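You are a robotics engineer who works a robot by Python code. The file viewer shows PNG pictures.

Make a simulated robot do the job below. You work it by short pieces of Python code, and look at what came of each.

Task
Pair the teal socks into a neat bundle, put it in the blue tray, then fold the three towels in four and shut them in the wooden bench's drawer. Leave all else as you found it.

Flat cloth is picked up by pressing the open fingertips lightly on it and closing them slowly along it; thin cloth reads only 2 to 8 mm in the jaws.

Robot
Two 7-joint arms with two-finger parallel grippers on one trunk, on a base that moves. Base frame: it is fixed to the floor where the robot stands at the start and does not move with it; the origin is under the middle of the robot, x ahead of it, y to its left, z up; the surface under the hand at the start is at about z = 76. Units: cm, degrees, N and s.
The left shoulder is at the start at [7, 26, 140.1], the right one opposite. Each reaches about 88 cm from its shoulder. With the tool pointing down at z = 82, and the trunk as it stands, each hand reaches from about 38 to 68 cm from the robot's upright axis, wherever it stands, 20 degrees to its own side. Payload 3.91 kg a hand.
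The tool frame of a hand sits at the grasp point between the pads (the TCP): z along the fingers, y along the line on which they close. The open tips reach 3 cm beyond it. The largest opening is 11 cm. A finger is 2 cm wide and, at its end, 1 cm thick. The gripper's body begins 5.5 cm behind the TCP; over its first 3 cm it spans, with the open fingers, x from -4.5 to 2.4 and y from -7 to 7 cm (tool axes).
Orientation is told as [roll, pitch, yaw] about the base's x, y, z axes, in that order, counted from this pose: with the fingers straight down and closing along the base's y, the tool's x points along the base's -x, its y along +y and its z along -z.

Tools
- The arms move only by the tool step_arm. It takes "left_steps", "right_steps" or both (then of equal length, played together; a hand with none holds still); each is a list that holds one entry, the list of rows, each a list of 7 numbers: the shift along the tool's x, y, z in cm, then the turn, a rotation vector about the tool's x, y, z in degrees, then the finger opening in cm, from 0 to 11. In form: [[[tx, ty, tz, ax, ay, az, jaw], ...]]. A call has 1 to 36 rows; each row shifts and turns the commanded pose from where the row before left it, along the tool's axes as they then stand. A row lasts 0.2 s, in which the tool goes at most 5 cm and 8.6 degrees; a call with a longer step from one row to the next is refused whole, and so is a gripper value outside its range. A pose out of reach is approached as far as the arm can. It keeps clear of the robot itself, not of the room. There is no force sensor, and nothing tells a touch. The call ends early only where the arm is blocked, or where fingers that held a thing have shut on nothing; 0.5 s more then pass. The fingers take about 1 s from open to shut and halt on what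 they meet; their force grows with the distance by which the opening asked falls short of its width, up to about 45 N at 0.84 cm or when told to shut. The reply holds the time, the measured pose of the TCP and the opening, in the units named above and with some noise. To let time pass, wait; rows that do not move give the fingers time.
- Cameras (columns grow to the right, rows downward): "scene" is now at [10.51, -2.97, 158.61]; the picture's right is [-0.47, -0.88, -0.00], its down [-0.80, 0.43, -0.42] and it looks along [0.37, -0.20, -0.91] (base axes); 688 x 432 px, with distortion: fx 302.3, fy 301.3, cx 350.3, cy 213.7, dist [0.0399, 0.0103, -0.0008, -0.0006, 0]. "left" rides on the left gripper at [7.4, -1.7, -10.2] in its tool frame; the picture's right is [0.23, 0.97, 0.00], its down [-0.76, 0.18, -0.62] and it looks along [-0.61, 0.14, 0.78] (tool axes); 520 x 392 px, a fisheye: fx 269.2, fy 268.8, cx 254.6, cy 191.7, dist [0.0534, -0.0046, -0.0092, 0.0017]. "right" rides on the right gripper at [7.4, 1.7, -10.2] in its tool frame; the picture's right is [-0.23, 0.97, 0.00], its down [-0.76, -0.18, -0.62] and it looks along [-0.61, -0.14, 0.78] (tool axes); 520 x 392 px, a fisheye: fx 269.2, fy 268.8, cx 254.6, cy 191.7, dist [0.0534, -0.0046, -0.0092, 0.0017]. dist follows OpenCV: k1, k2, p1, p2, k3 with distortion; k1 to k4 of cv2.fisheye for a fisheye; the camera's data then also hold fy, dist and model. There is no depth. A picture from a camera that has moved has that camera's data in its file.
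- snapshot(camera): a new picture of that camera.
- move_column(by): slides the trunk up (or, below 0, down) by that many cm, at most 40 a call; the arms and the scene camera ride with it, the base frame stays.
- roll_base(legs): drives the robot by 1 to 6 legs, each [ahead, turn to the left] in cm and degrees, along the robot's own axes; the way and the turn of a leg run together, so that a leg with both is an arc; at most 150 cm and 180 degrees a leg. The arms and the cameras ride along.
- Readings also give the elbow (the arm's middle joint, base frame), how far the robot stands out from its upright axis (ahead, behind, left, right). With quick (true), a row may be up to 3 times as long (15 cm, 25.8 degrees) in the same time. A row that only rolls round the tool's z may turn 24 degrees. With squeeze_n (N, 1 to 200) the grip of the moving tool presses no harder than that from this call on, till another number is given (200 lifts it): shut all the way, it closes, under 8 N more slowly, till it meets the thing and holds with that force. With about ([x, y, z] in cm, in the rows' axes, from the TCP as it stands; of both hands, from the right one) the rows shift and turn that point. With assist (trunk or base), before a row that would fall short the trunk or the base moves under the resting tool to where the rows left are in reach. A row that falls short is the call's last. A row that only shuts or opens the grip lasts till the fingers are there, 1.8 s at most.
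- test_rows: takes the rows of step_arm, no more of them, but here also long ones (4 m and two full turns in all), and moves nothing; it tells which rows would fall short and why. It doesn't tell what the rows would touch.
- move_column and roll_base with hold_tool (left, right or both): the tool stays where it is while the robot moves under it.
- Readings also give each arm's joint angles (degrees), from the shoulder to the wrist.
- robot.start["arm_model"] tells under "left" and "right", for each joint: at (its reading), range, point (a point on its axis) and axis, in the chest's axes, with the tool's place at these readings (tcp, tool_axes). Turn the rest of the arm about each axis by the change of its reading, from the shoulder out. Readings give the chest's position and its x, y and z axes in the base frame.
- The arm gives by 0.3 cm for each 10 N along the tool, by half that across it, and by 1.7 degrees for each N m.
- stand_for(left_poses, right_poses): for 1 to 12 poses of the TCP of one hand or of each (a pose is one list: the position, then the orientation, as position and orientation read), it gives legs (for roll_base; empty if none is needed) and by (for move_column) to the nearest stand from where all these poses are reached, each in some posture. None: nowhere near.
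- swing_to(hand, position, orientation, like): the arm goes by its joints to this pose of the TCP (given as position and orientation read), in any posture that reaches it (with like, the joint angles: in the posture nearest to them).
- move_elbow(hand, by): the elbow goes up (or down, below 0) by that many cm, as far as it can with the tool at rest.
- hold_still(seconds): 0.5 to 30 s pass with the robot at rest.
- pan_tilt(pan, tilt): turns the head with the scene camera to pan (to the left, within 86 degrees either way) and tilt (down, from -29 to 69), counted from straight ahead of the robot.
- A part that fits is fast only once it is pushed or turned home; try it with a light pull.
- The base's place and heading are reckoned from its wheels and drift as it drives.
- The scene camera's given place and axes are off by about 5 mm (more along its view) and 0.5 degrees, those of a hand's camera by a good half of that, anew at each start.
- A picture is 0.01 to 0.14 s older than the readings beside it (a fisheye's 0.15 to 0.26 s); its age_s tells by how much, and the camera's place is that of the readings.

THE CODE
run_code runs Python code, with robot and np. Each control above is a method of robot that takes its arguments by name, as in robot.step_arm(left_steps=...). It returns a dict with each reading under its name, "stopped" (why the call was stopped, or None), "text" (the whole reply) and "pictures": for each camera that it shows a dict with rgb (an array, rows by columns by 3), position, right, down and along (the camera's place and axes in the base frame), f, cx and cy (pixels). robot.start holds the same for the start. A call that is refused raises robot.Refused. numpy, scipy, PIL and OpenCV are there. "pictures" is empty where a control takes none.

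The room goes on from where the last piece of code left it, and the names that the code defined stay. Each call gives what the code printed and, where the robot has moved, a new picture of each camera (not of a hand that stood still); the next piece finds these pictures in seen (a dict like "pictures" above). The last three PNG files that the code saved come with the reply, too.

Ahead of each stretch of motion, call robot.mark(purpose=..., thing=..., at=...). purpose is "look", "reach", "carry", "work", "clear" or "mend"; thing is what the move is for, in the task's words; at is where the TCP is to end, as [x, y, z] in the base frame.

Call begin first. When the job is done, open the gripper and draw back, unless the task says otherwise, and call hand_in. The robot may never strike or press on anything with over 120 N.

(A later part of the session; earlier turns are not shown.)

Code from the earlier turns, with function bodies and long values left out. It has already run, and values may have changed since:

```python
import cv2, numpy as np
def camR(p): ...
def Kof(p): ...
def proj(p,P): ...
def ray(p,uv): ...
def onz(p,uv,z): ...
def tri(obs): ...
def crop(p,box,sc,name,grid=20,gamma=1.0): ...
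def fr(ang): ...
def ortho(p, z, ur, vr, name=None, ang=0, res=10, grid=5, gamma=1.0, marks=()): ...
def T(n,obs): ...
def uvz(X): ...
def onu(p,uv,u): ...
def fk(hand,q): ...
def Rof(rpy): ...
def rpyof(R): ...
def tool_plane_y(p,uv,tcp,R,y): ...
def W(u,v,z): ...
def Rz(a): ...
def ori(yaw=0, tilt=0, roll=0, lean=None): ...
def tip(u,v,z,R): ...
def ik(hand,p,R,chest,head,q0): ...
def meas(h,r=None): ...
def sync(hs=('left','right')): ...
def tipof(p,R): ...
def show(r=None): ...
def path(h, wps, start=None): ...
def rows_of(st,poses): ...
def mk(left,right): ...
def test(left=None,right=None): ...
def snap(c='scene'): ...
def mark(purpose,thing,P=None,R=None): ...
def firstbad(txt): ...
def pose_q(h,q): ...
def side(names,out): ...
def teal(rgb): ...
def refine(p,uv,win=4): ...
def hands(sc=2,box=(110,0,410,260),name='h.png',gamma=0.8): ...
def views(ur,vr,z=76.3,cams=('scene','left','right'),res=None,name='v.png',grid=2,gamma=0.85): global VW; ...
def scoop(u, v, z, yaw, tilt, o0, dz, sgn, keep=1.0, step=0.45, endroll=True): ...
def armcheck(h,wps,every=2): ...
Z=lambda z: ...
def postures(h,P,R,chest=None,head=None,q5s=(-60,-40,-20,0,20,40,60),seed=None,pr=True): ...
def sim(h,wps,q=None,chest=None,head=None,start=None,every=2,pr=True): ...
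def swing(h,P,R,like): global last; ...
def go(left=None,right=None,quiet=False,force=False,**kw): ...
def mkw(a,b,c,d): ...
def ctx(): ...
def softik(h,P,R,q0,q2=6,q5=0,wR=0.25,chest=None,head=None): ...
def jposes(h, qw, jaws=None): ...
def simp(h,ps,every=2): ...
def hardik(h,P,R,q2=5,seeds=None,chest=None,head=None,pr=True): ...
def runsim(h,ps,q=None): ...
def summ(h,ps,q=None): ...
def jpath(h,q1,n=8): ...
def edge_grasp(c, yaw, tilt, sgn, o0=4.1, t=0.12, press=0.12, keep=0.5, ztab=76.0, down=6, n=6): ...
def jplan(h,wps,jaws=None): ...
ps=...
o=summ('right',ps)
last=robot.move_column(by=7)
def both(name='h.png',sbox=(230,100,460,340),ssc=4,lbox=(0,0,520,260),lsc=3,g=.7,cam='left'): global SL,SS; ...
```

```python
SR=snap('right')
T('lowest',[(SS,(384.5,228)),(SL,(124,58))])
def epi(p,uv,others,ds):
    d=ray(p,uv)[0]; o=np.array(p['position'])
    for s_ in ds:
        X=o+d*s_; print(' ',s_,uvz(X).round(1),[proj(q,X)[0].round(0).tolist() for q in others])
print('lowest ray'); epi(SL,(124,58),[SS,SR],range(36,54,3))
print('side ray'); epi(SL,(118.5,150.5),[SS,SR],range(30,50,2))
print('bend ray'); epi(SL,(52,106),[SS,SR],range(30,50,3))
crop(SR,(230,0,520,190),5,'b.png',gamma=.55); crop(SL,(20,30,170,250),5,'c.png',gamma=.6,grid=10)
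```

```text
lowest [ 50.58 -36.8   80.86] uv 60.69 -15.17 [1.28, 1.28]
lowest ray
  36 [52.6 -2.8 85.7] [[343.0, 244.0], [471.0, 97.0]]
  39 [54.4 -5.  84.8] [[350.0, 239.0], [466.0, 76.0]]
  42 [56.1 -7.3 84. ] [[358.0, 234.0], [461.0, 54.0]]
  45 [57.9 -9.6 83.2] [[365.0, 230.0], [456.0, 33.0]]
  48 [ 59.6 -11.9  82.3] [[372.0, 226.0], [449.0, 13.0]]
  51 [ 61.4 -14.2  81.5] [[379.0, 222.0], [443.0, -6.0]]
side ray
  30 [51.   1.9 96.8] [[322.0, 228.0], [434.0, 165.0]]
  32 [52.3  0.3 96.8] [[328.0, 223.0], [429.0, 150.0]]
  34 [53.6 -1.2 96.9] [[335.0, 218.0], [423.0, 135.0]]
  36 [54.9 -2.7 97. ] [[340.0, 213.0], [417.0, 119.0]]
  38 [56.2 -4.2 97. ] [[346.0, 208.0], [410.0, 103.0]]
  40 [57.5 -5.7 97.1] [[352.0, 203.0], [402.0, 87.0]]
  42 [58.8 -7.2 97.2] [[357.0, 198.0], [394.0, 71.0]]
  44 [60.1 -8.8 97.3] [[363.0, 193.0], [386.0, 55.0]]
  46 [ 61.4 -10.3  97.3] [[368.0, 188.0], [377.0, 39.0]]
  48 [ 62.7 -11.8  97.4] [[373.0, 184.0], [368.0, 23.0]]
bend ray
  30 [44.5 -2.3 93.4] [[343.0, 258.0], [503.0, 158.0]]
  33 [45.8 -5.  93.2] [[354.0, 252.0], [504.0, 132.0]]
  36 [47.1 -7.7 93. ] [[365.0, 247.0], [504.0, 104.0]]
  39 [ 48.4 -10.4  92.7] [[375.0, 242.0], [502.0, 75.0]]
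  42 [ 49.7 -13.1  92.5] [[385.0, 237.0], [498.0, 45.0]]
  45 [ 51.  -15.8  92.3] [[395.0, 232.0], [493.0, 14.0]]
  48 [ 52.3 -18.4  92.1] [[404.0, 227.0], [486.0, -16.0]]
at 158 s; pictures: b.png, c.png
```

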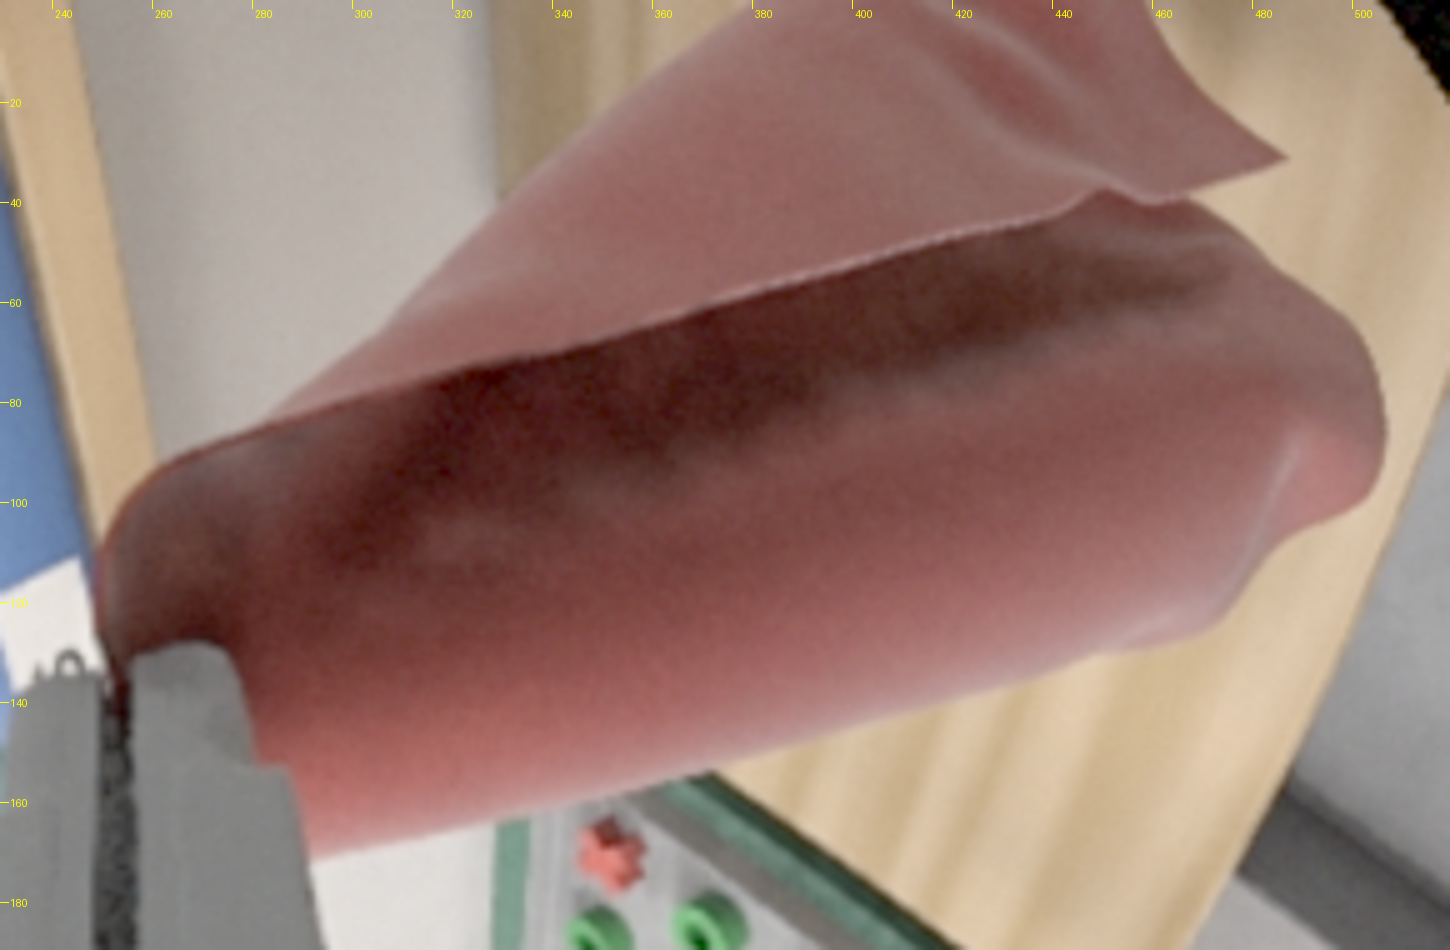

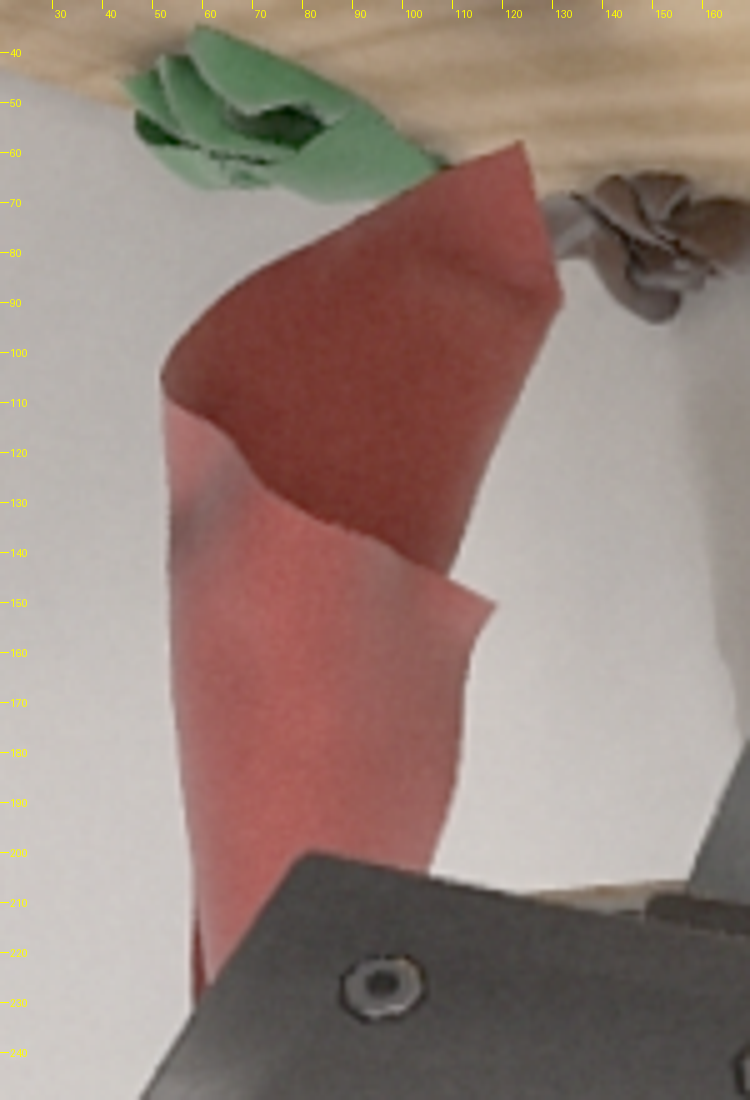

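```python
D=T('D',[(SS,(384.5,228.5)),(SR,(487,31))])
T('D bulge',[(SS,(398,212)),(SR,(458,0))])
print('far fold'); epi(SL,(131.5,89),[SS,SR],range(44,58,3))
for az in (85,70,55,-30,-45,-60):
    for pitch in (60,):
        print(az); hardik('right',(52,-10,118),ori(90+az,0,-pitch),q2=10)
```

```text
D [ 42.75 -31.93  92.56] uv 51.6 -13.59 [0.47, 0.47]
D bulge [ 43.29 -35.35  97.03] uv 53.38 -16.56 [0.22, 0.22]
far fold
  44 [59.7 -8.2 87.7] [[360.0, 216.0], [429.0, 44.0]]
  47 [ 61.6 -10.4  87.1] [[367.0, 211.0], [420.0, 23.0]]
  50 [ 63.5 -12.6  86.6] [[373.0, 206.0], [412.0, 3.0]]
  53 [ 65.5 -14.9  86. ] [[380.0, 201.0], [403.0, -15.0]]
  56 [ 67.4 -17.1  85.5] [[386.0, 197.0], [394.0, -33.0]]
85
   [ 51.  33. -26. 108. -82.   7. -27.] elb [ 34. -46. 118.] j5 [ 49. -35. 133.] j6 [ 50. -29. 129.]
70
   [ 45.  32. -19. 121. -82.  -8. -12.] elb [ 32. -45. 115.] j5 [ 44. -35. 133.] j6 [ 45. -28. 129.]
55
   [ 44.  32. -21. 131. -82. -24.   6.] elb [ 32. -45. 115.] j5 [ 40. -32. 133.] j6 [ 41. -26. 129.]
-30
-45
-60
at 158 s; pictures: none, as the robot has not moved
```

```python
for P,az,pitch in (((50,4,118),88,60),((50,4,116),85,68),((47,5,117),88,60),((50,6,117),80,55)):
    print(P,az,pitch); hardik('right',P,ori(90+az,0,-pitch),q2=10)
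for P,az in (((48,8,97),-80),((48,8,97),-65),((45,10,97),-75)):
    print('L',P,az); hardik('left',P,ori(az,85,0),q2=25)
```

```text
(50, 4, 118) 88 60
   [ 53.  16. -32. 107. -82.  -7. -22.] elb [ 39. -35. 117.] j5 [ 50. -22. 133.] j6 [ 49. -15. 129.]
(50, 4, 116) 85 68
   [ 43.  15. -27. 108. -77.  -9. -29.] elb [ 35. -35. 112.] j5 [ 49. -24. 127.] j6 [ 48. -16. 124.]
(47, 5, 117) 88 60
   [ 51.  16. -34. 114. -81. -10. -17.] elb [ 38. -35. 115.] j5 [ 47. -21. 131.] j6 [ 46. -14. 128.]
(50, 6, 117) 80 55
   [ 57.  15. -40. 111. -80. -17.  -9.] elb [ 40. -34. 118.] j5 [ 48. -18. 134.] j6 [ 47. -12. 130.]
L (48, 8, 97) -80
   [ 16.  29. -26.  87. -56.  23.  18.] elb [ 20.  43. 105.] j5 [ 42.  36. 102.] j6 [44. 30. 99.]
L (48, 8, 97) -65
   [  4.  27. -21.  99. -41.  11.  22.] elb [ 13.  42. 103.] j5 [ 35.  34. 101.] j6 [39. 28. 99.]
L (45, 10, 97) -75
   [  6.  30. -18.  96. -55.  19.  19.] elb [ 14.  44. 104.] j5 [ 37.  38. 102.] j6 [39. 31. 99.]
at 158 s; pictures: none, as the robot has not moved
```

```python
qr=hardik('right',(50,3,117.5),ori(90+82,0,-66),q2=10)[0]; ql=hardik('left',(45,22,95),ori(-70,80,0),q2=28)[0]
pr_=jposes('right',[(17,qr)]); pl_=jposes('left',[(17,ql)],[5.0]); summ('right',pr_); summ('left',pl_)
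mark('reach','red towel',(47,8,97),ori(-78,88,0))
go(pl_,pr_)
both(sbox=(200,100,430,340),lbox=(100,0,420,260),lsc=4)
SR=snap('right'); crop(SR,(200,0,520,220),4,'b.png',gamma=.55)
```

```text
[ 45.  16. -25. 113. -80. -12. -22.] elb [ 35. -35. 112.] j5 [ 48. -24. 129.] j6 [ 47. -17. 126.]
   [  1.  35.  -3.  90. -65.  23.  14.] elb [ 11.  48. 106.] j5 [ 35.  48. 103.] j6 [38. 42. 99.]
right n 17 err 0.0 qend [ 45.  17. -28. 113. -77. -11. -22.] 
   qmin [ 18.  -6. -28. 113. -77. -96. -69.] qmax [ 45.  17. -14. 138. -19. -11. -22.] maxdq 8.0 
   elb [ 22. -36. 102.] [ 35. -21. 113.] j6 [ 36. -17. 126.] [ 47. -13. 129.] tip [ 50.  -10.8 117.5] [ 58.6   4.8 125.2]
left n 17 err 0.0 qend [  2.  44. -18.  93. -49.  28.  20.] 
   qmin [-13.  28. -18.  93. -49. -40.  20.] qmax [  2.  44. -13. 126. -24.  28.  33.] maxdq 6.0 
   elb [  3.  43. 103.] [ 12.  51. 109.] j6 [29. 28. 99.] [ 38.  42. 106.] tip [45.  18.3 92.2] [47. 22. 95.]
t 163.1 stopped None base [0.61, -0.04, -22.1] chest 136.62
  left tip [45.04 22.01 94.97] cmd [45. 22. 95.] rpy [ -0.4 -79.9 -69.6] w 5.04 q [2.8, 43.8, -18.1, 92.8, -48.6, 28.3, 20.6] elb [ 12.  51. 109.]
  right tip [ 49.98   3.01 117.63] cmd [ 50.    3.  117.5] rpy [-66.    0.  172.3] w 0.22 q [52.6, 26.8, -44.2, 114.4, -60.3, -6.5, -18.6] elb [ 37. -41. 117.]
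at 164 s; pictures: scene, right, left, a.png, h.png, b.png
```

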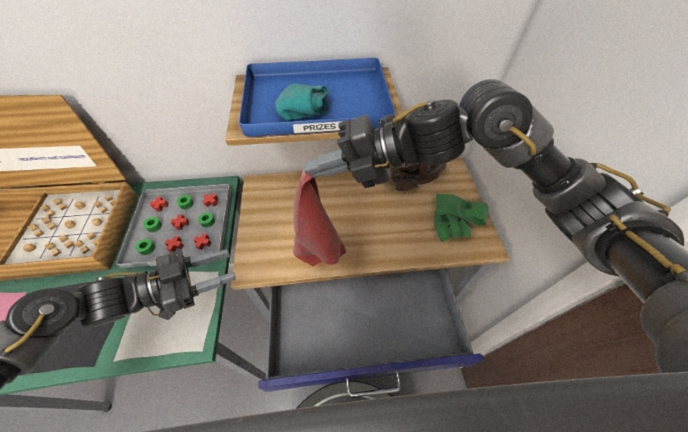

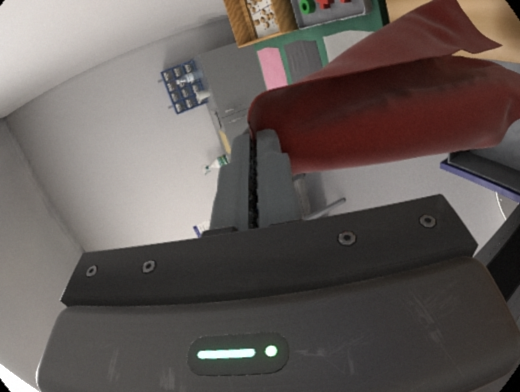

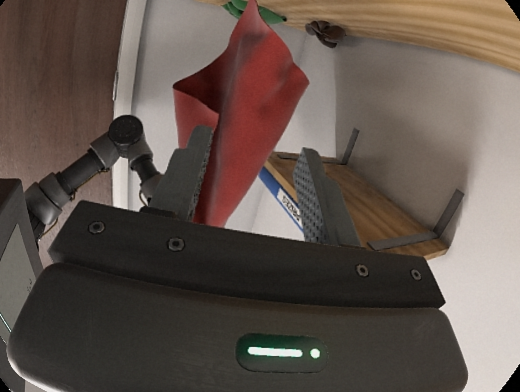

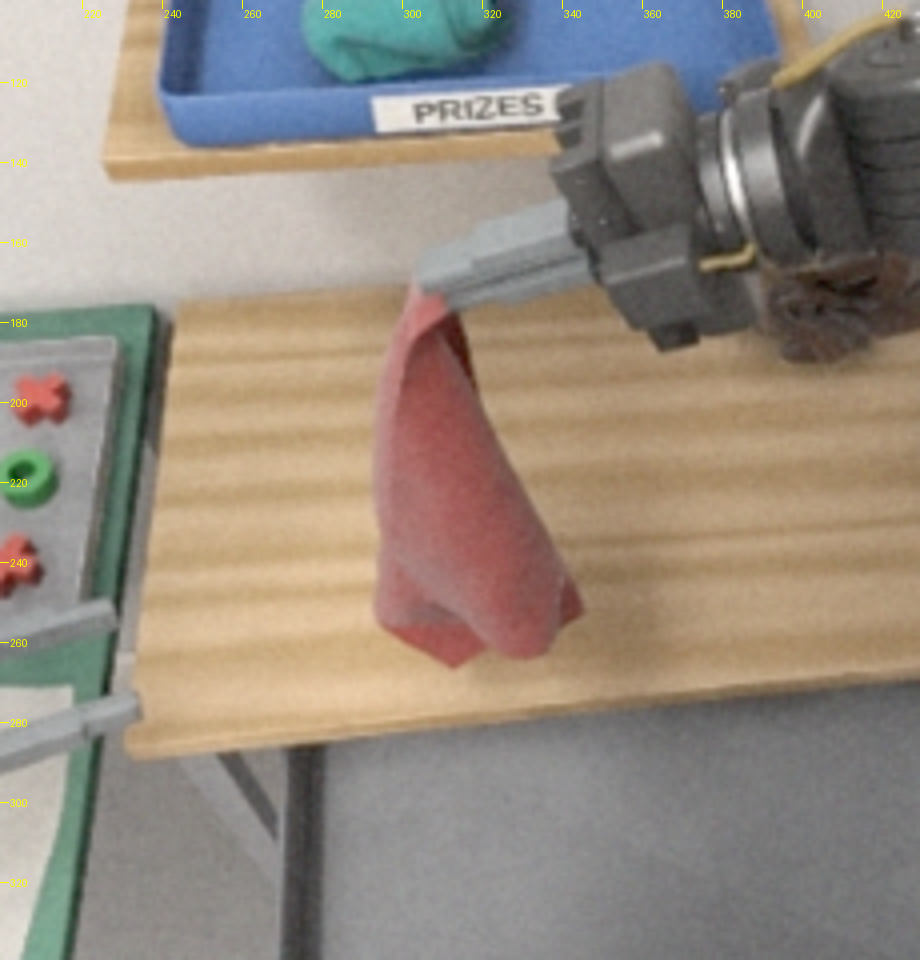

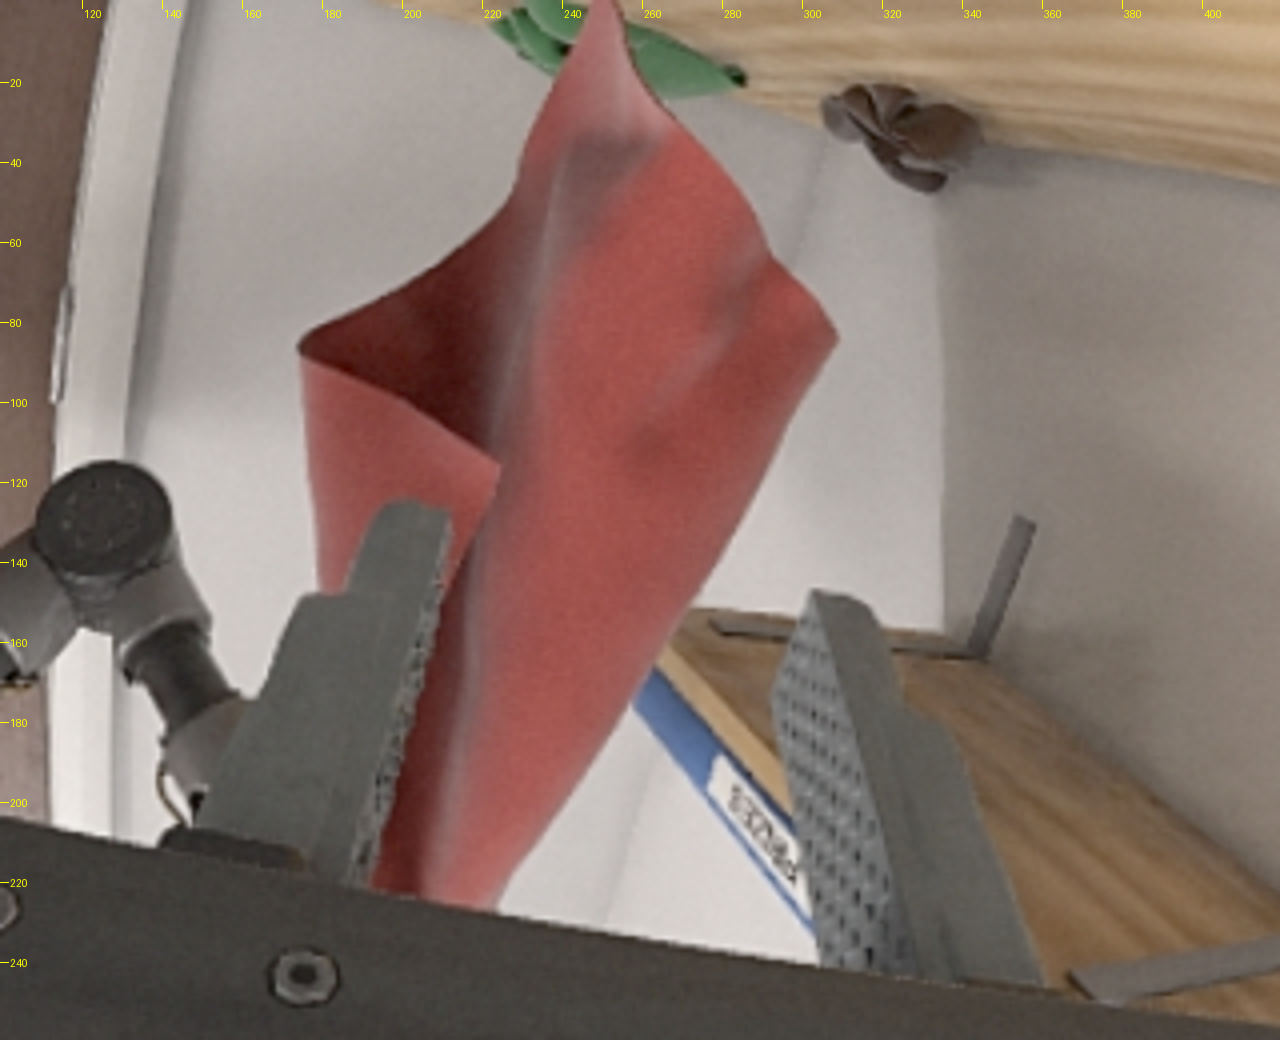

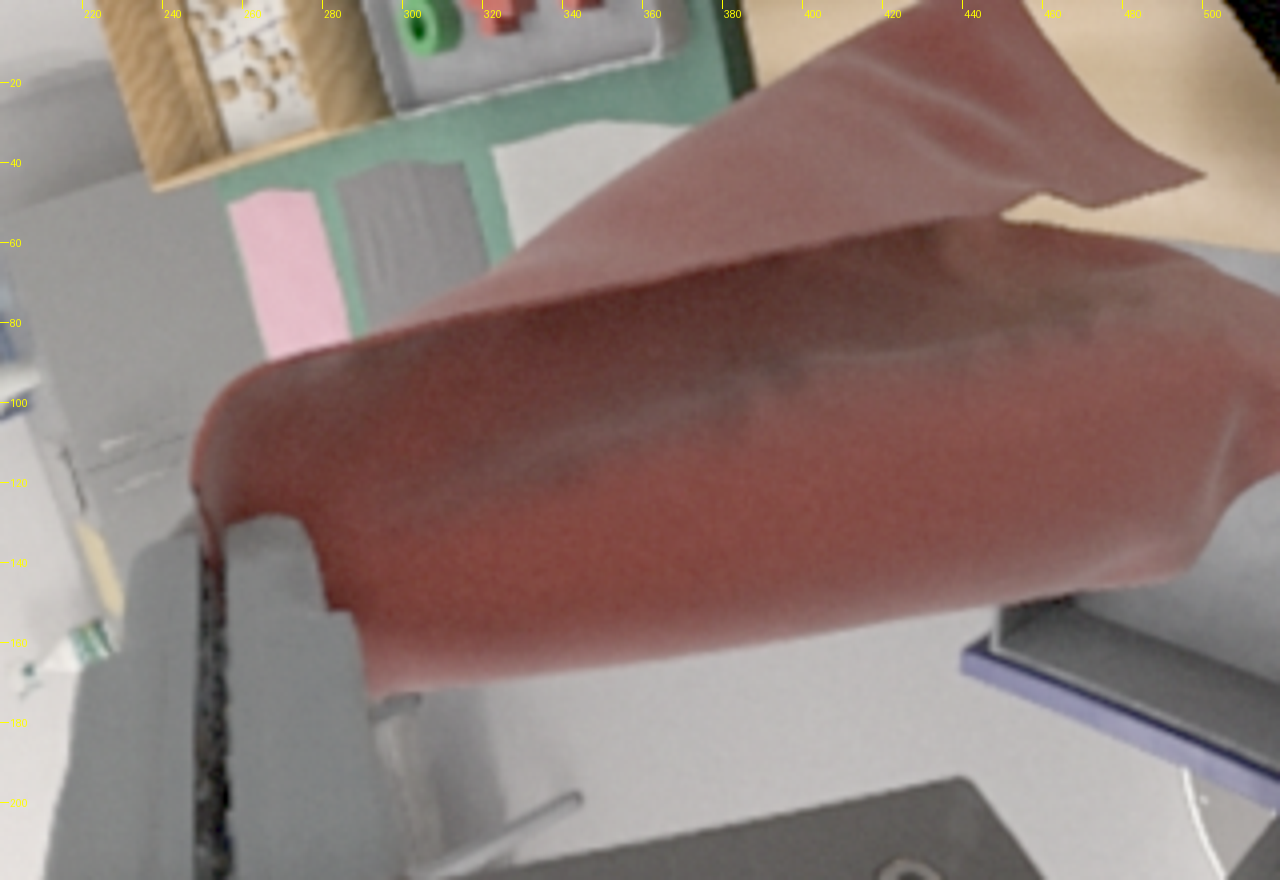

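```python
B=uvz(T('B',[(SL,(224.5,115.5)),(SS,(293,252))]))
T('B edge mid',[(SL,(200,99)),(SS,(308,250))])
T('bend',[(SL,(174,86)),(SS,(331,264))])
T('lowest',[(SL,(250,-5)),(SS,(313,266))]); T('D',[(SR,(501,43)),(SS,(345,252))])
epi(SL,(224.5,115.5),[SS],range(24,36,2))
crop(SS,(280,220,350,275),14,'a.png',gamma=.7,grid=5)
```

```text
B [46.64 -9.08 96.03] uv 46.65 9.05 [0.76, 0.76]
B edge mid [ 44.35 -12.23  95.98] uv 45.7 5.27 [0.31, 0.31]
bend [ 39.8  -15.5   95.29] uv 42.71 0.53 [0.28, 0.28]
lowest [ 46.8  -12.98  83.41] uv 48.25 5.5 [0.19, 0.19]
D [ 46.63 -19.77  88.11] uv 50.64 -0.87 [2.78, 2.78]
  24 [46.1 12.7 95.6] [[275.0, 254.0]]
  26 [46.7 10.9 96. ] [[283.0, 249.0]]
  28 [47.4  9.  96.5] [[291.0, 245.0]]
  30 [48.   7.2 96.9] [[299.0, 241.0]]
  32 [48.6  5.3 97.4] [[307.0, 237.0]]
  34 [49.2  3.5 97.8] [[315.0, 233.0]]
at 164 s; pictures: a.png
```

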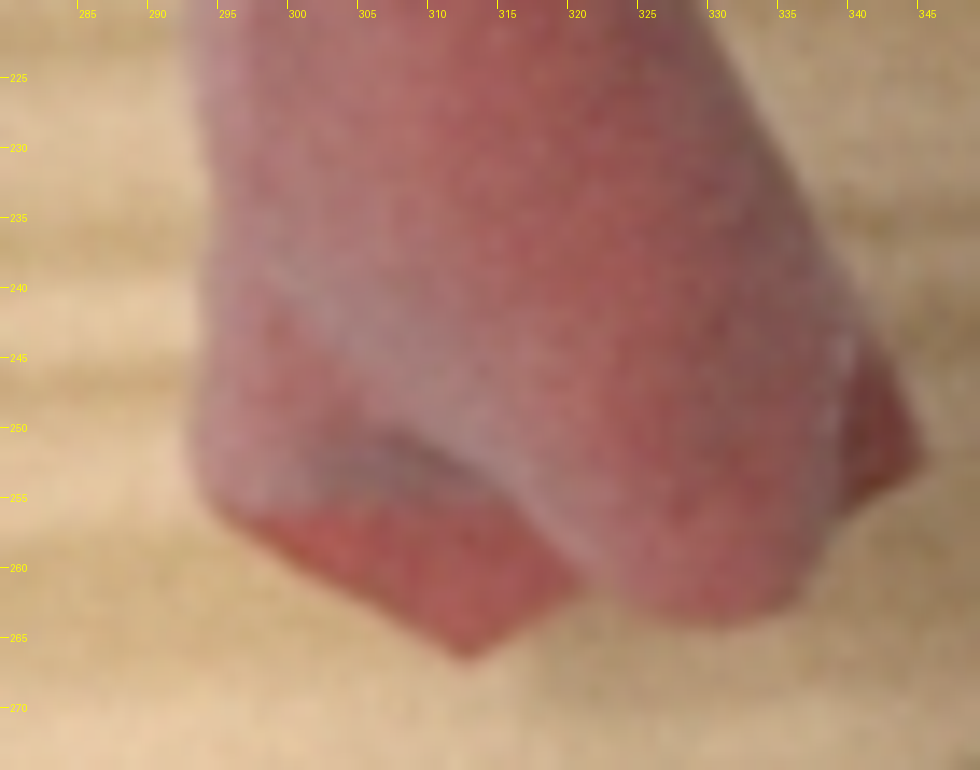

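```python
SL1=snap('left'); Rg=ori(-88,88,0)
wl=[(8,(46.3,12.2,97.9),Rg,4.2)]; summ('left',wl)
go(wl)
SL2=snap('left'); SS=snap()
crop(SL1,(140,40,340,200),4,'c1.png',gamma=.7,grid=10); crop(SL2,(150,20,350,200),4,'c2.png',gamma=.7,grid=10); side(['c1.png','c2.png'],'h.png')
crop(SS,(255,200,355,280),10,'a.png',gamma=.7,grid=5)
```

```text
left n 8 err 0.0 qend [ 22.  35. -34.  81. -60.  37.  14.] 
   qmin [  4.  35. -34.  81. -60.  30.  14.] qmax [ 22.  44. -19.  92. -50.  37.  20.] maxdq 3.0 
   elb [ 13.  46. 108.] [ 22.  51. 109.] j6 [38. 34. 99.] [46. 42. 99.] tip [45.1 12.2 95.1] [46.3 21.6 97.9]
t 170.7 stopped None base [0.61, -0.04, -22.1] chest 136.62
  left tip [46.29 12.24 97.97] cmd [46.3 12.2 97.9] rpy [  2. -88. -90.] w 4.12 q [22.6, 35.3, -33.9, 80.8, -60.3, 37.6, 13.7] elb [ 22.  46. 108.]
  right tip [ 49.97   3.01 117.64] cmd [ 50.    3.  117.5] rpy [-66.    0.  172.2] w 0.22 q [52.6, 26.8, -44.2, 114.4, -60.3, -6.5, -18.7] elb [ 37. -41. 117.]
at 171 s; pictures: scene, left, h.png, a.png
```

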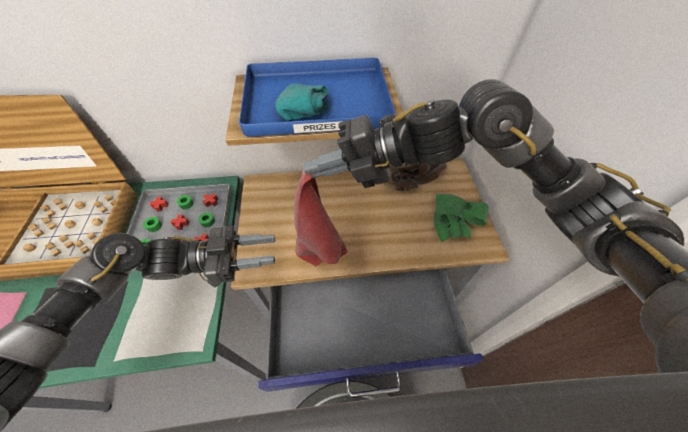

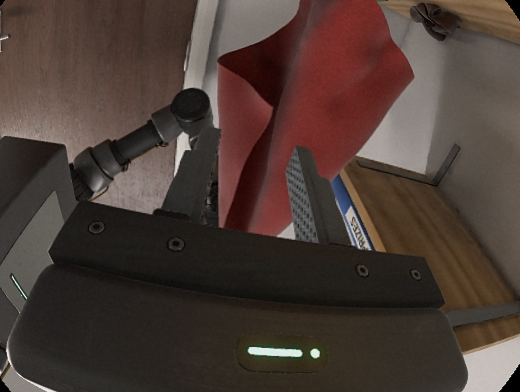

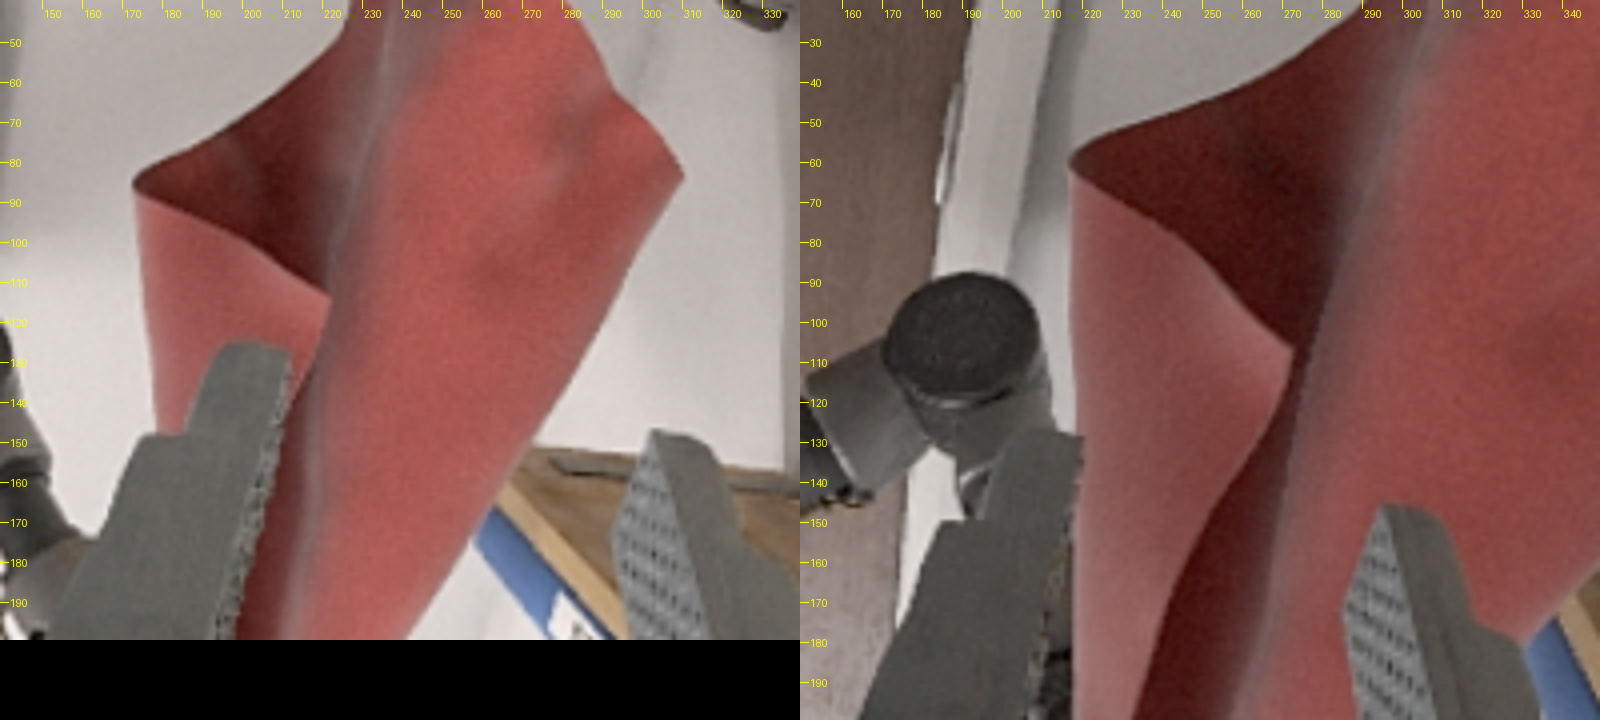

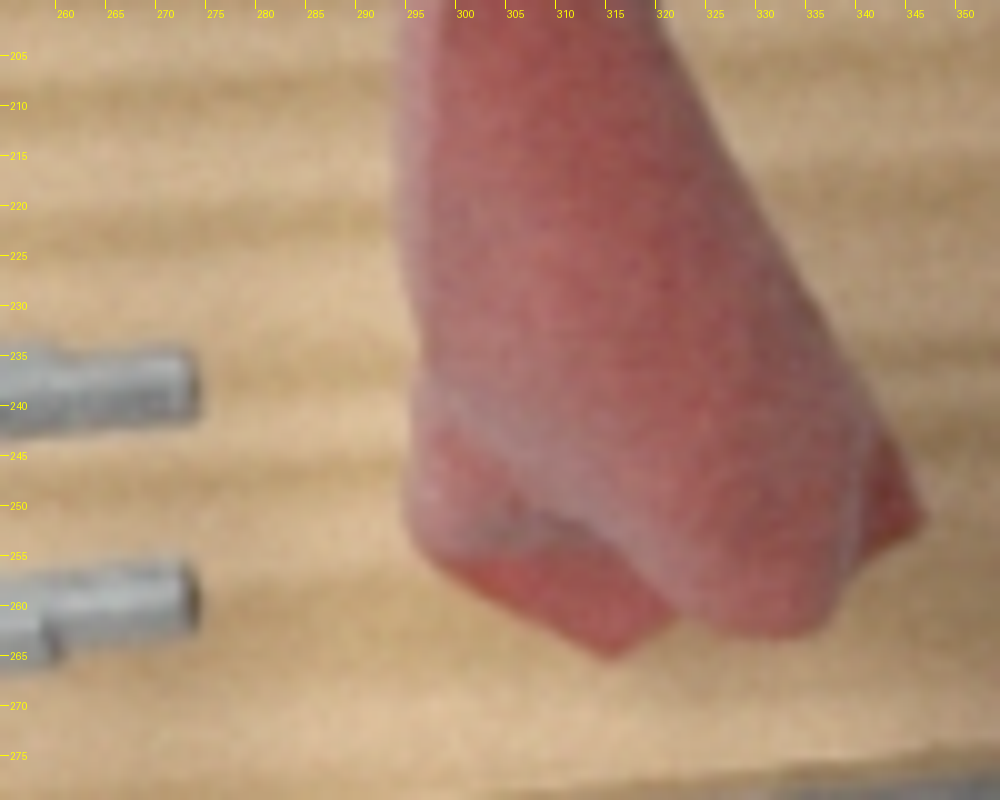

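```python
B=uvz(T('B',[(SL1,(222.3,113.7)),(SL2,(272.7,107))]))
T('bend',[(SL1,(172.5,85.5)),(SL2,(216.5,60))])
print(proj(SS,W(*B)))
def curve3d(pa,ua,pb,ub):
    # match points of polyline ua to polyline ub by the epipolar constraint
    ub=np.array(ub,float); dense=np.vstack([np.linspace(a,b,15) for a,b in zip(ub[:-1],ub[1:])])
    for a in ua:
        best=min((tri([(pa,a),(pb,b)]) for b in dense),key=lambda t:t[1][0]); print('  ',a,uvz(best[0]).round(1),best[1])
curve3d(SL2,[(262,97),(252,86),(240,75)],SL1,[(222,113),(210,106),(198,99),(185,93),(173,87)])
print('ridge'); curve3d(SL2,[(283,75),(274,115),(267,150)],SL1,[(236,45),(230,80),(224,110),(219,140),(216,180)])
```

```text
B [ 47.   -10.31  96.56] uv 47.44 8.05 [0.03, 0.03]
bend [ 39.95 -15.27  95.41] uv 42.76 0.81 [0.1, 0.1]
[[295.59 244.26]]
   (262, 97) [46.7  7.4 96.2] [0.01, 0.01]
   (252, 86) [46.   5.  96.2] [0.01, 0.01]
   (240, 75) [45.   2.8 96. ] [0.01, 0.01]
ridge
   (283, 75) [47.6  8.  94.3] [0.01, 0.01]
   (274, 115) [48.   6.8 97.6] [0.04, 0.04]
   (267, 150) [ 48.3   6.2 100.9] [0.01, 0.01]
at 171 s; pictures: none, as the robot has not moved
```

```python
print('free edge'); curve3d(SL2,[(268,122),(260,133),(250,150),(243,168)],SL1,[(222,114),(218,128),(212,141),(207,160),(202,180),(198,199)])
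wl=[(7,(45.6,5.3,97.7),Rg,4.2)]
go(wl)
SL3=snap('left'); SS=snap()
crop(SL3,(150,20,400,240),5,'h.png',gamma=.6,grid=10)
crop(SS,(255,200,355,280),10,'a.png',gamma=.7,grid=5)
```

```text
free edge
   (268, 122) [47.6  7.1 98.1] [0.01, 0.01]
   (260, 133) [47.   8.6 98.4] [0.02, 0.02]
   (250, 150) [46.5  9.  99.7] [0.01, 0.01]
   (243, 168) [ 46.4   9.1 101.2] [0.01, 0.01]
t 172.4 stopped None base [0.61, -0.04, -22.1] chest 136.62
  left tip [45.64  5.27 97.78] cmd [45.6  5.3 97.7] rpy [  0.9 -88.  -88.9] w 4.12 q [21.0, 28.7, -34.5, 84.7, -56.5, 29.2, 16.6] elb [ 22.  43. 106.]
  right tip [ 50.     2.99 117.63] cmd [ 50.    3.  117.5] rpy [-66.1   0.  172.2] w 0.22 q [52.6, 26.8, -44.2, 114.4, -60.3, -6.5, -18.7] elb [ 37. -41. 117.]
at 173 s; pictures: scene, left, h.png, a.png
```

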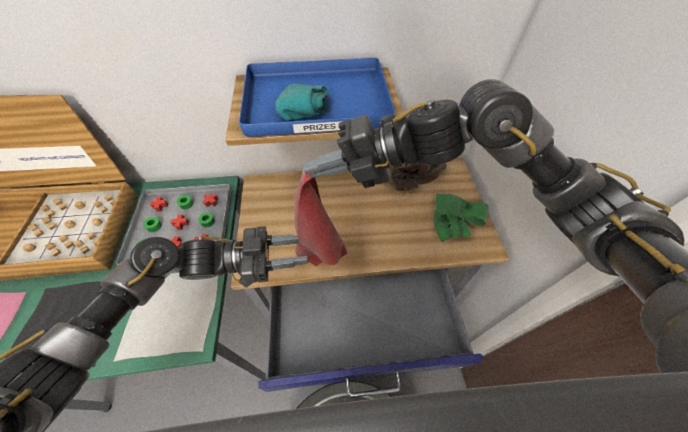

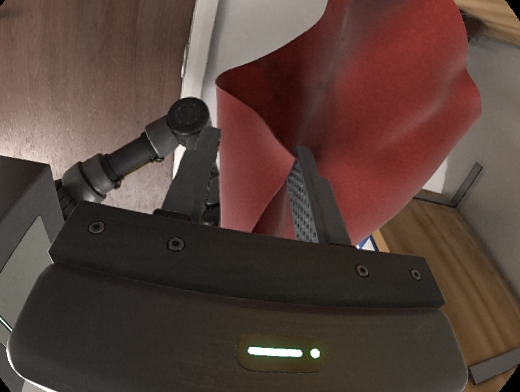

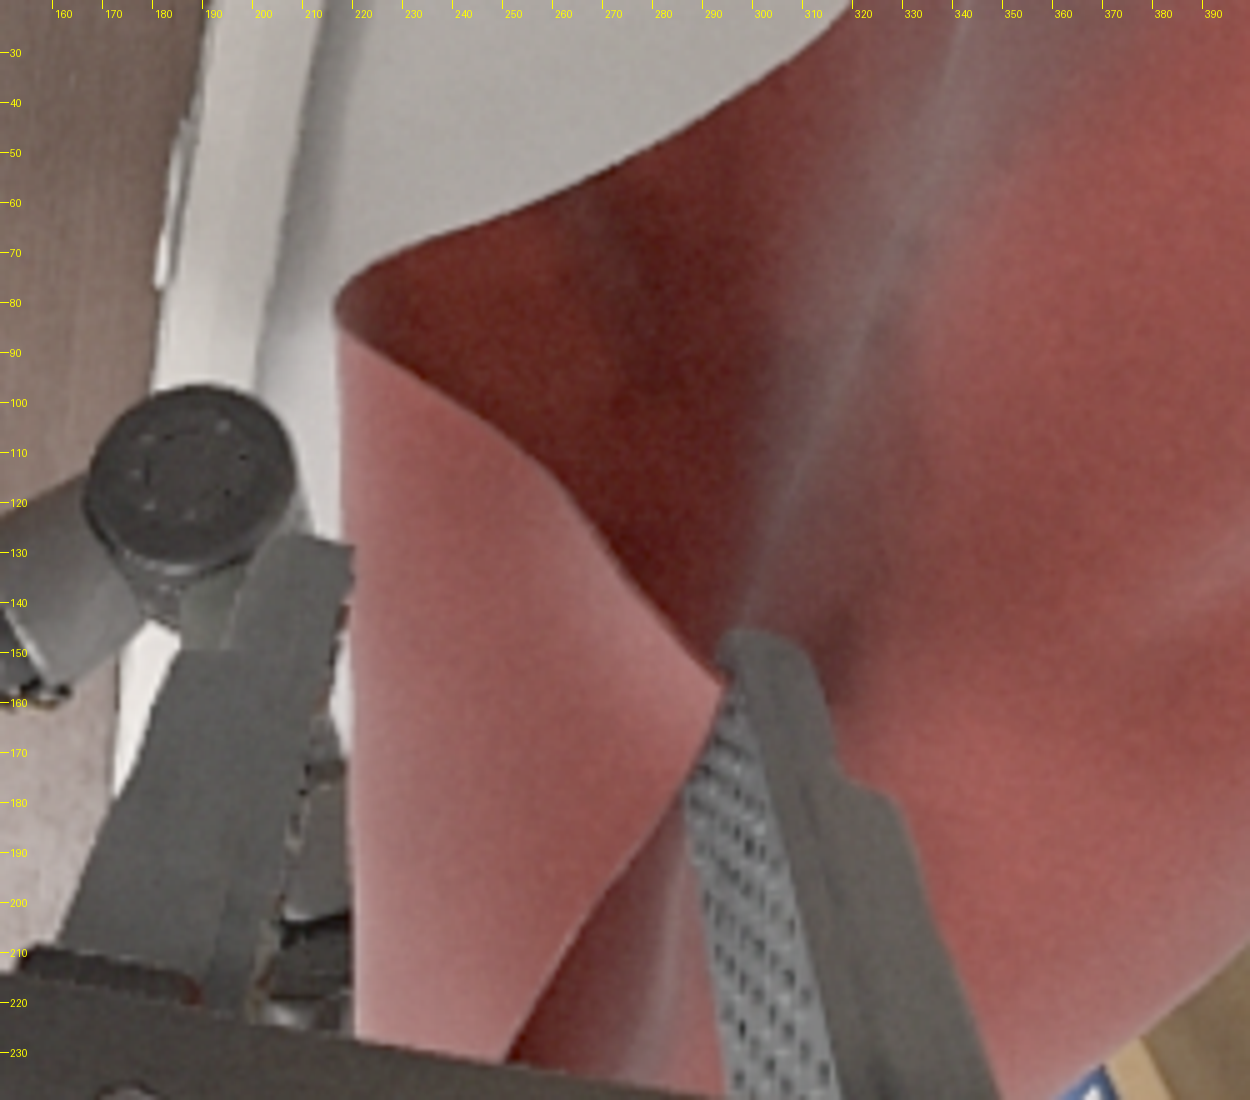

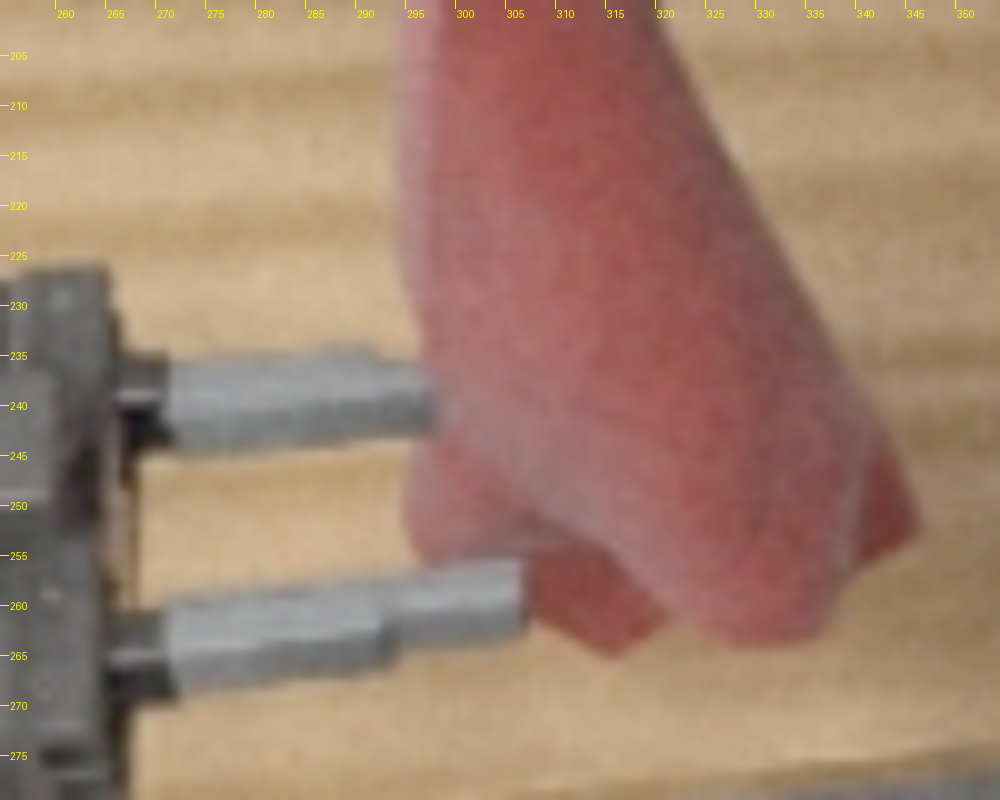

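```python
show()
SL4=snap('left'); SS4=snap('scene'); SR4=snap('right')
import inspect
from PIL import Image
Image.fromarray(SL4['rgb']).resize((1040,784),Image.LANCZOS).save('a.png')
Image.fromarray(SS4['rgb']).resize((1376,864),Image.LANCZOS).save('b.png')
Image.fromarray(SR4['rgb']).resize((1040,784),Image.LANCZOS).save('c.png')
```

```text
t 172.4 stopped None base [0.61, -0.04, -22.1] chest 136.62
  left tip [45.64  5.27 97.78] cmd [45.6  5.3 97.7] rpy [  0.9 -88.  -88.9] w 4.12 q [21.0, 28.7, -34.5, 84.7, -56.5, 29.2, 16.6] elb [ 22.  43. 106.]
  right tip [ 50.     2.99 117.63] cmd [ 50.    3.  117.5] rpy [-66.1   0.  172.2] w 0.22 q [52.6, 26.8, -44.2, 114.4, -60.3, -6.5, -18.7] elb [ 37. -41. 117.]
at 173 s; pictures: a.png, b.png, c.png
```

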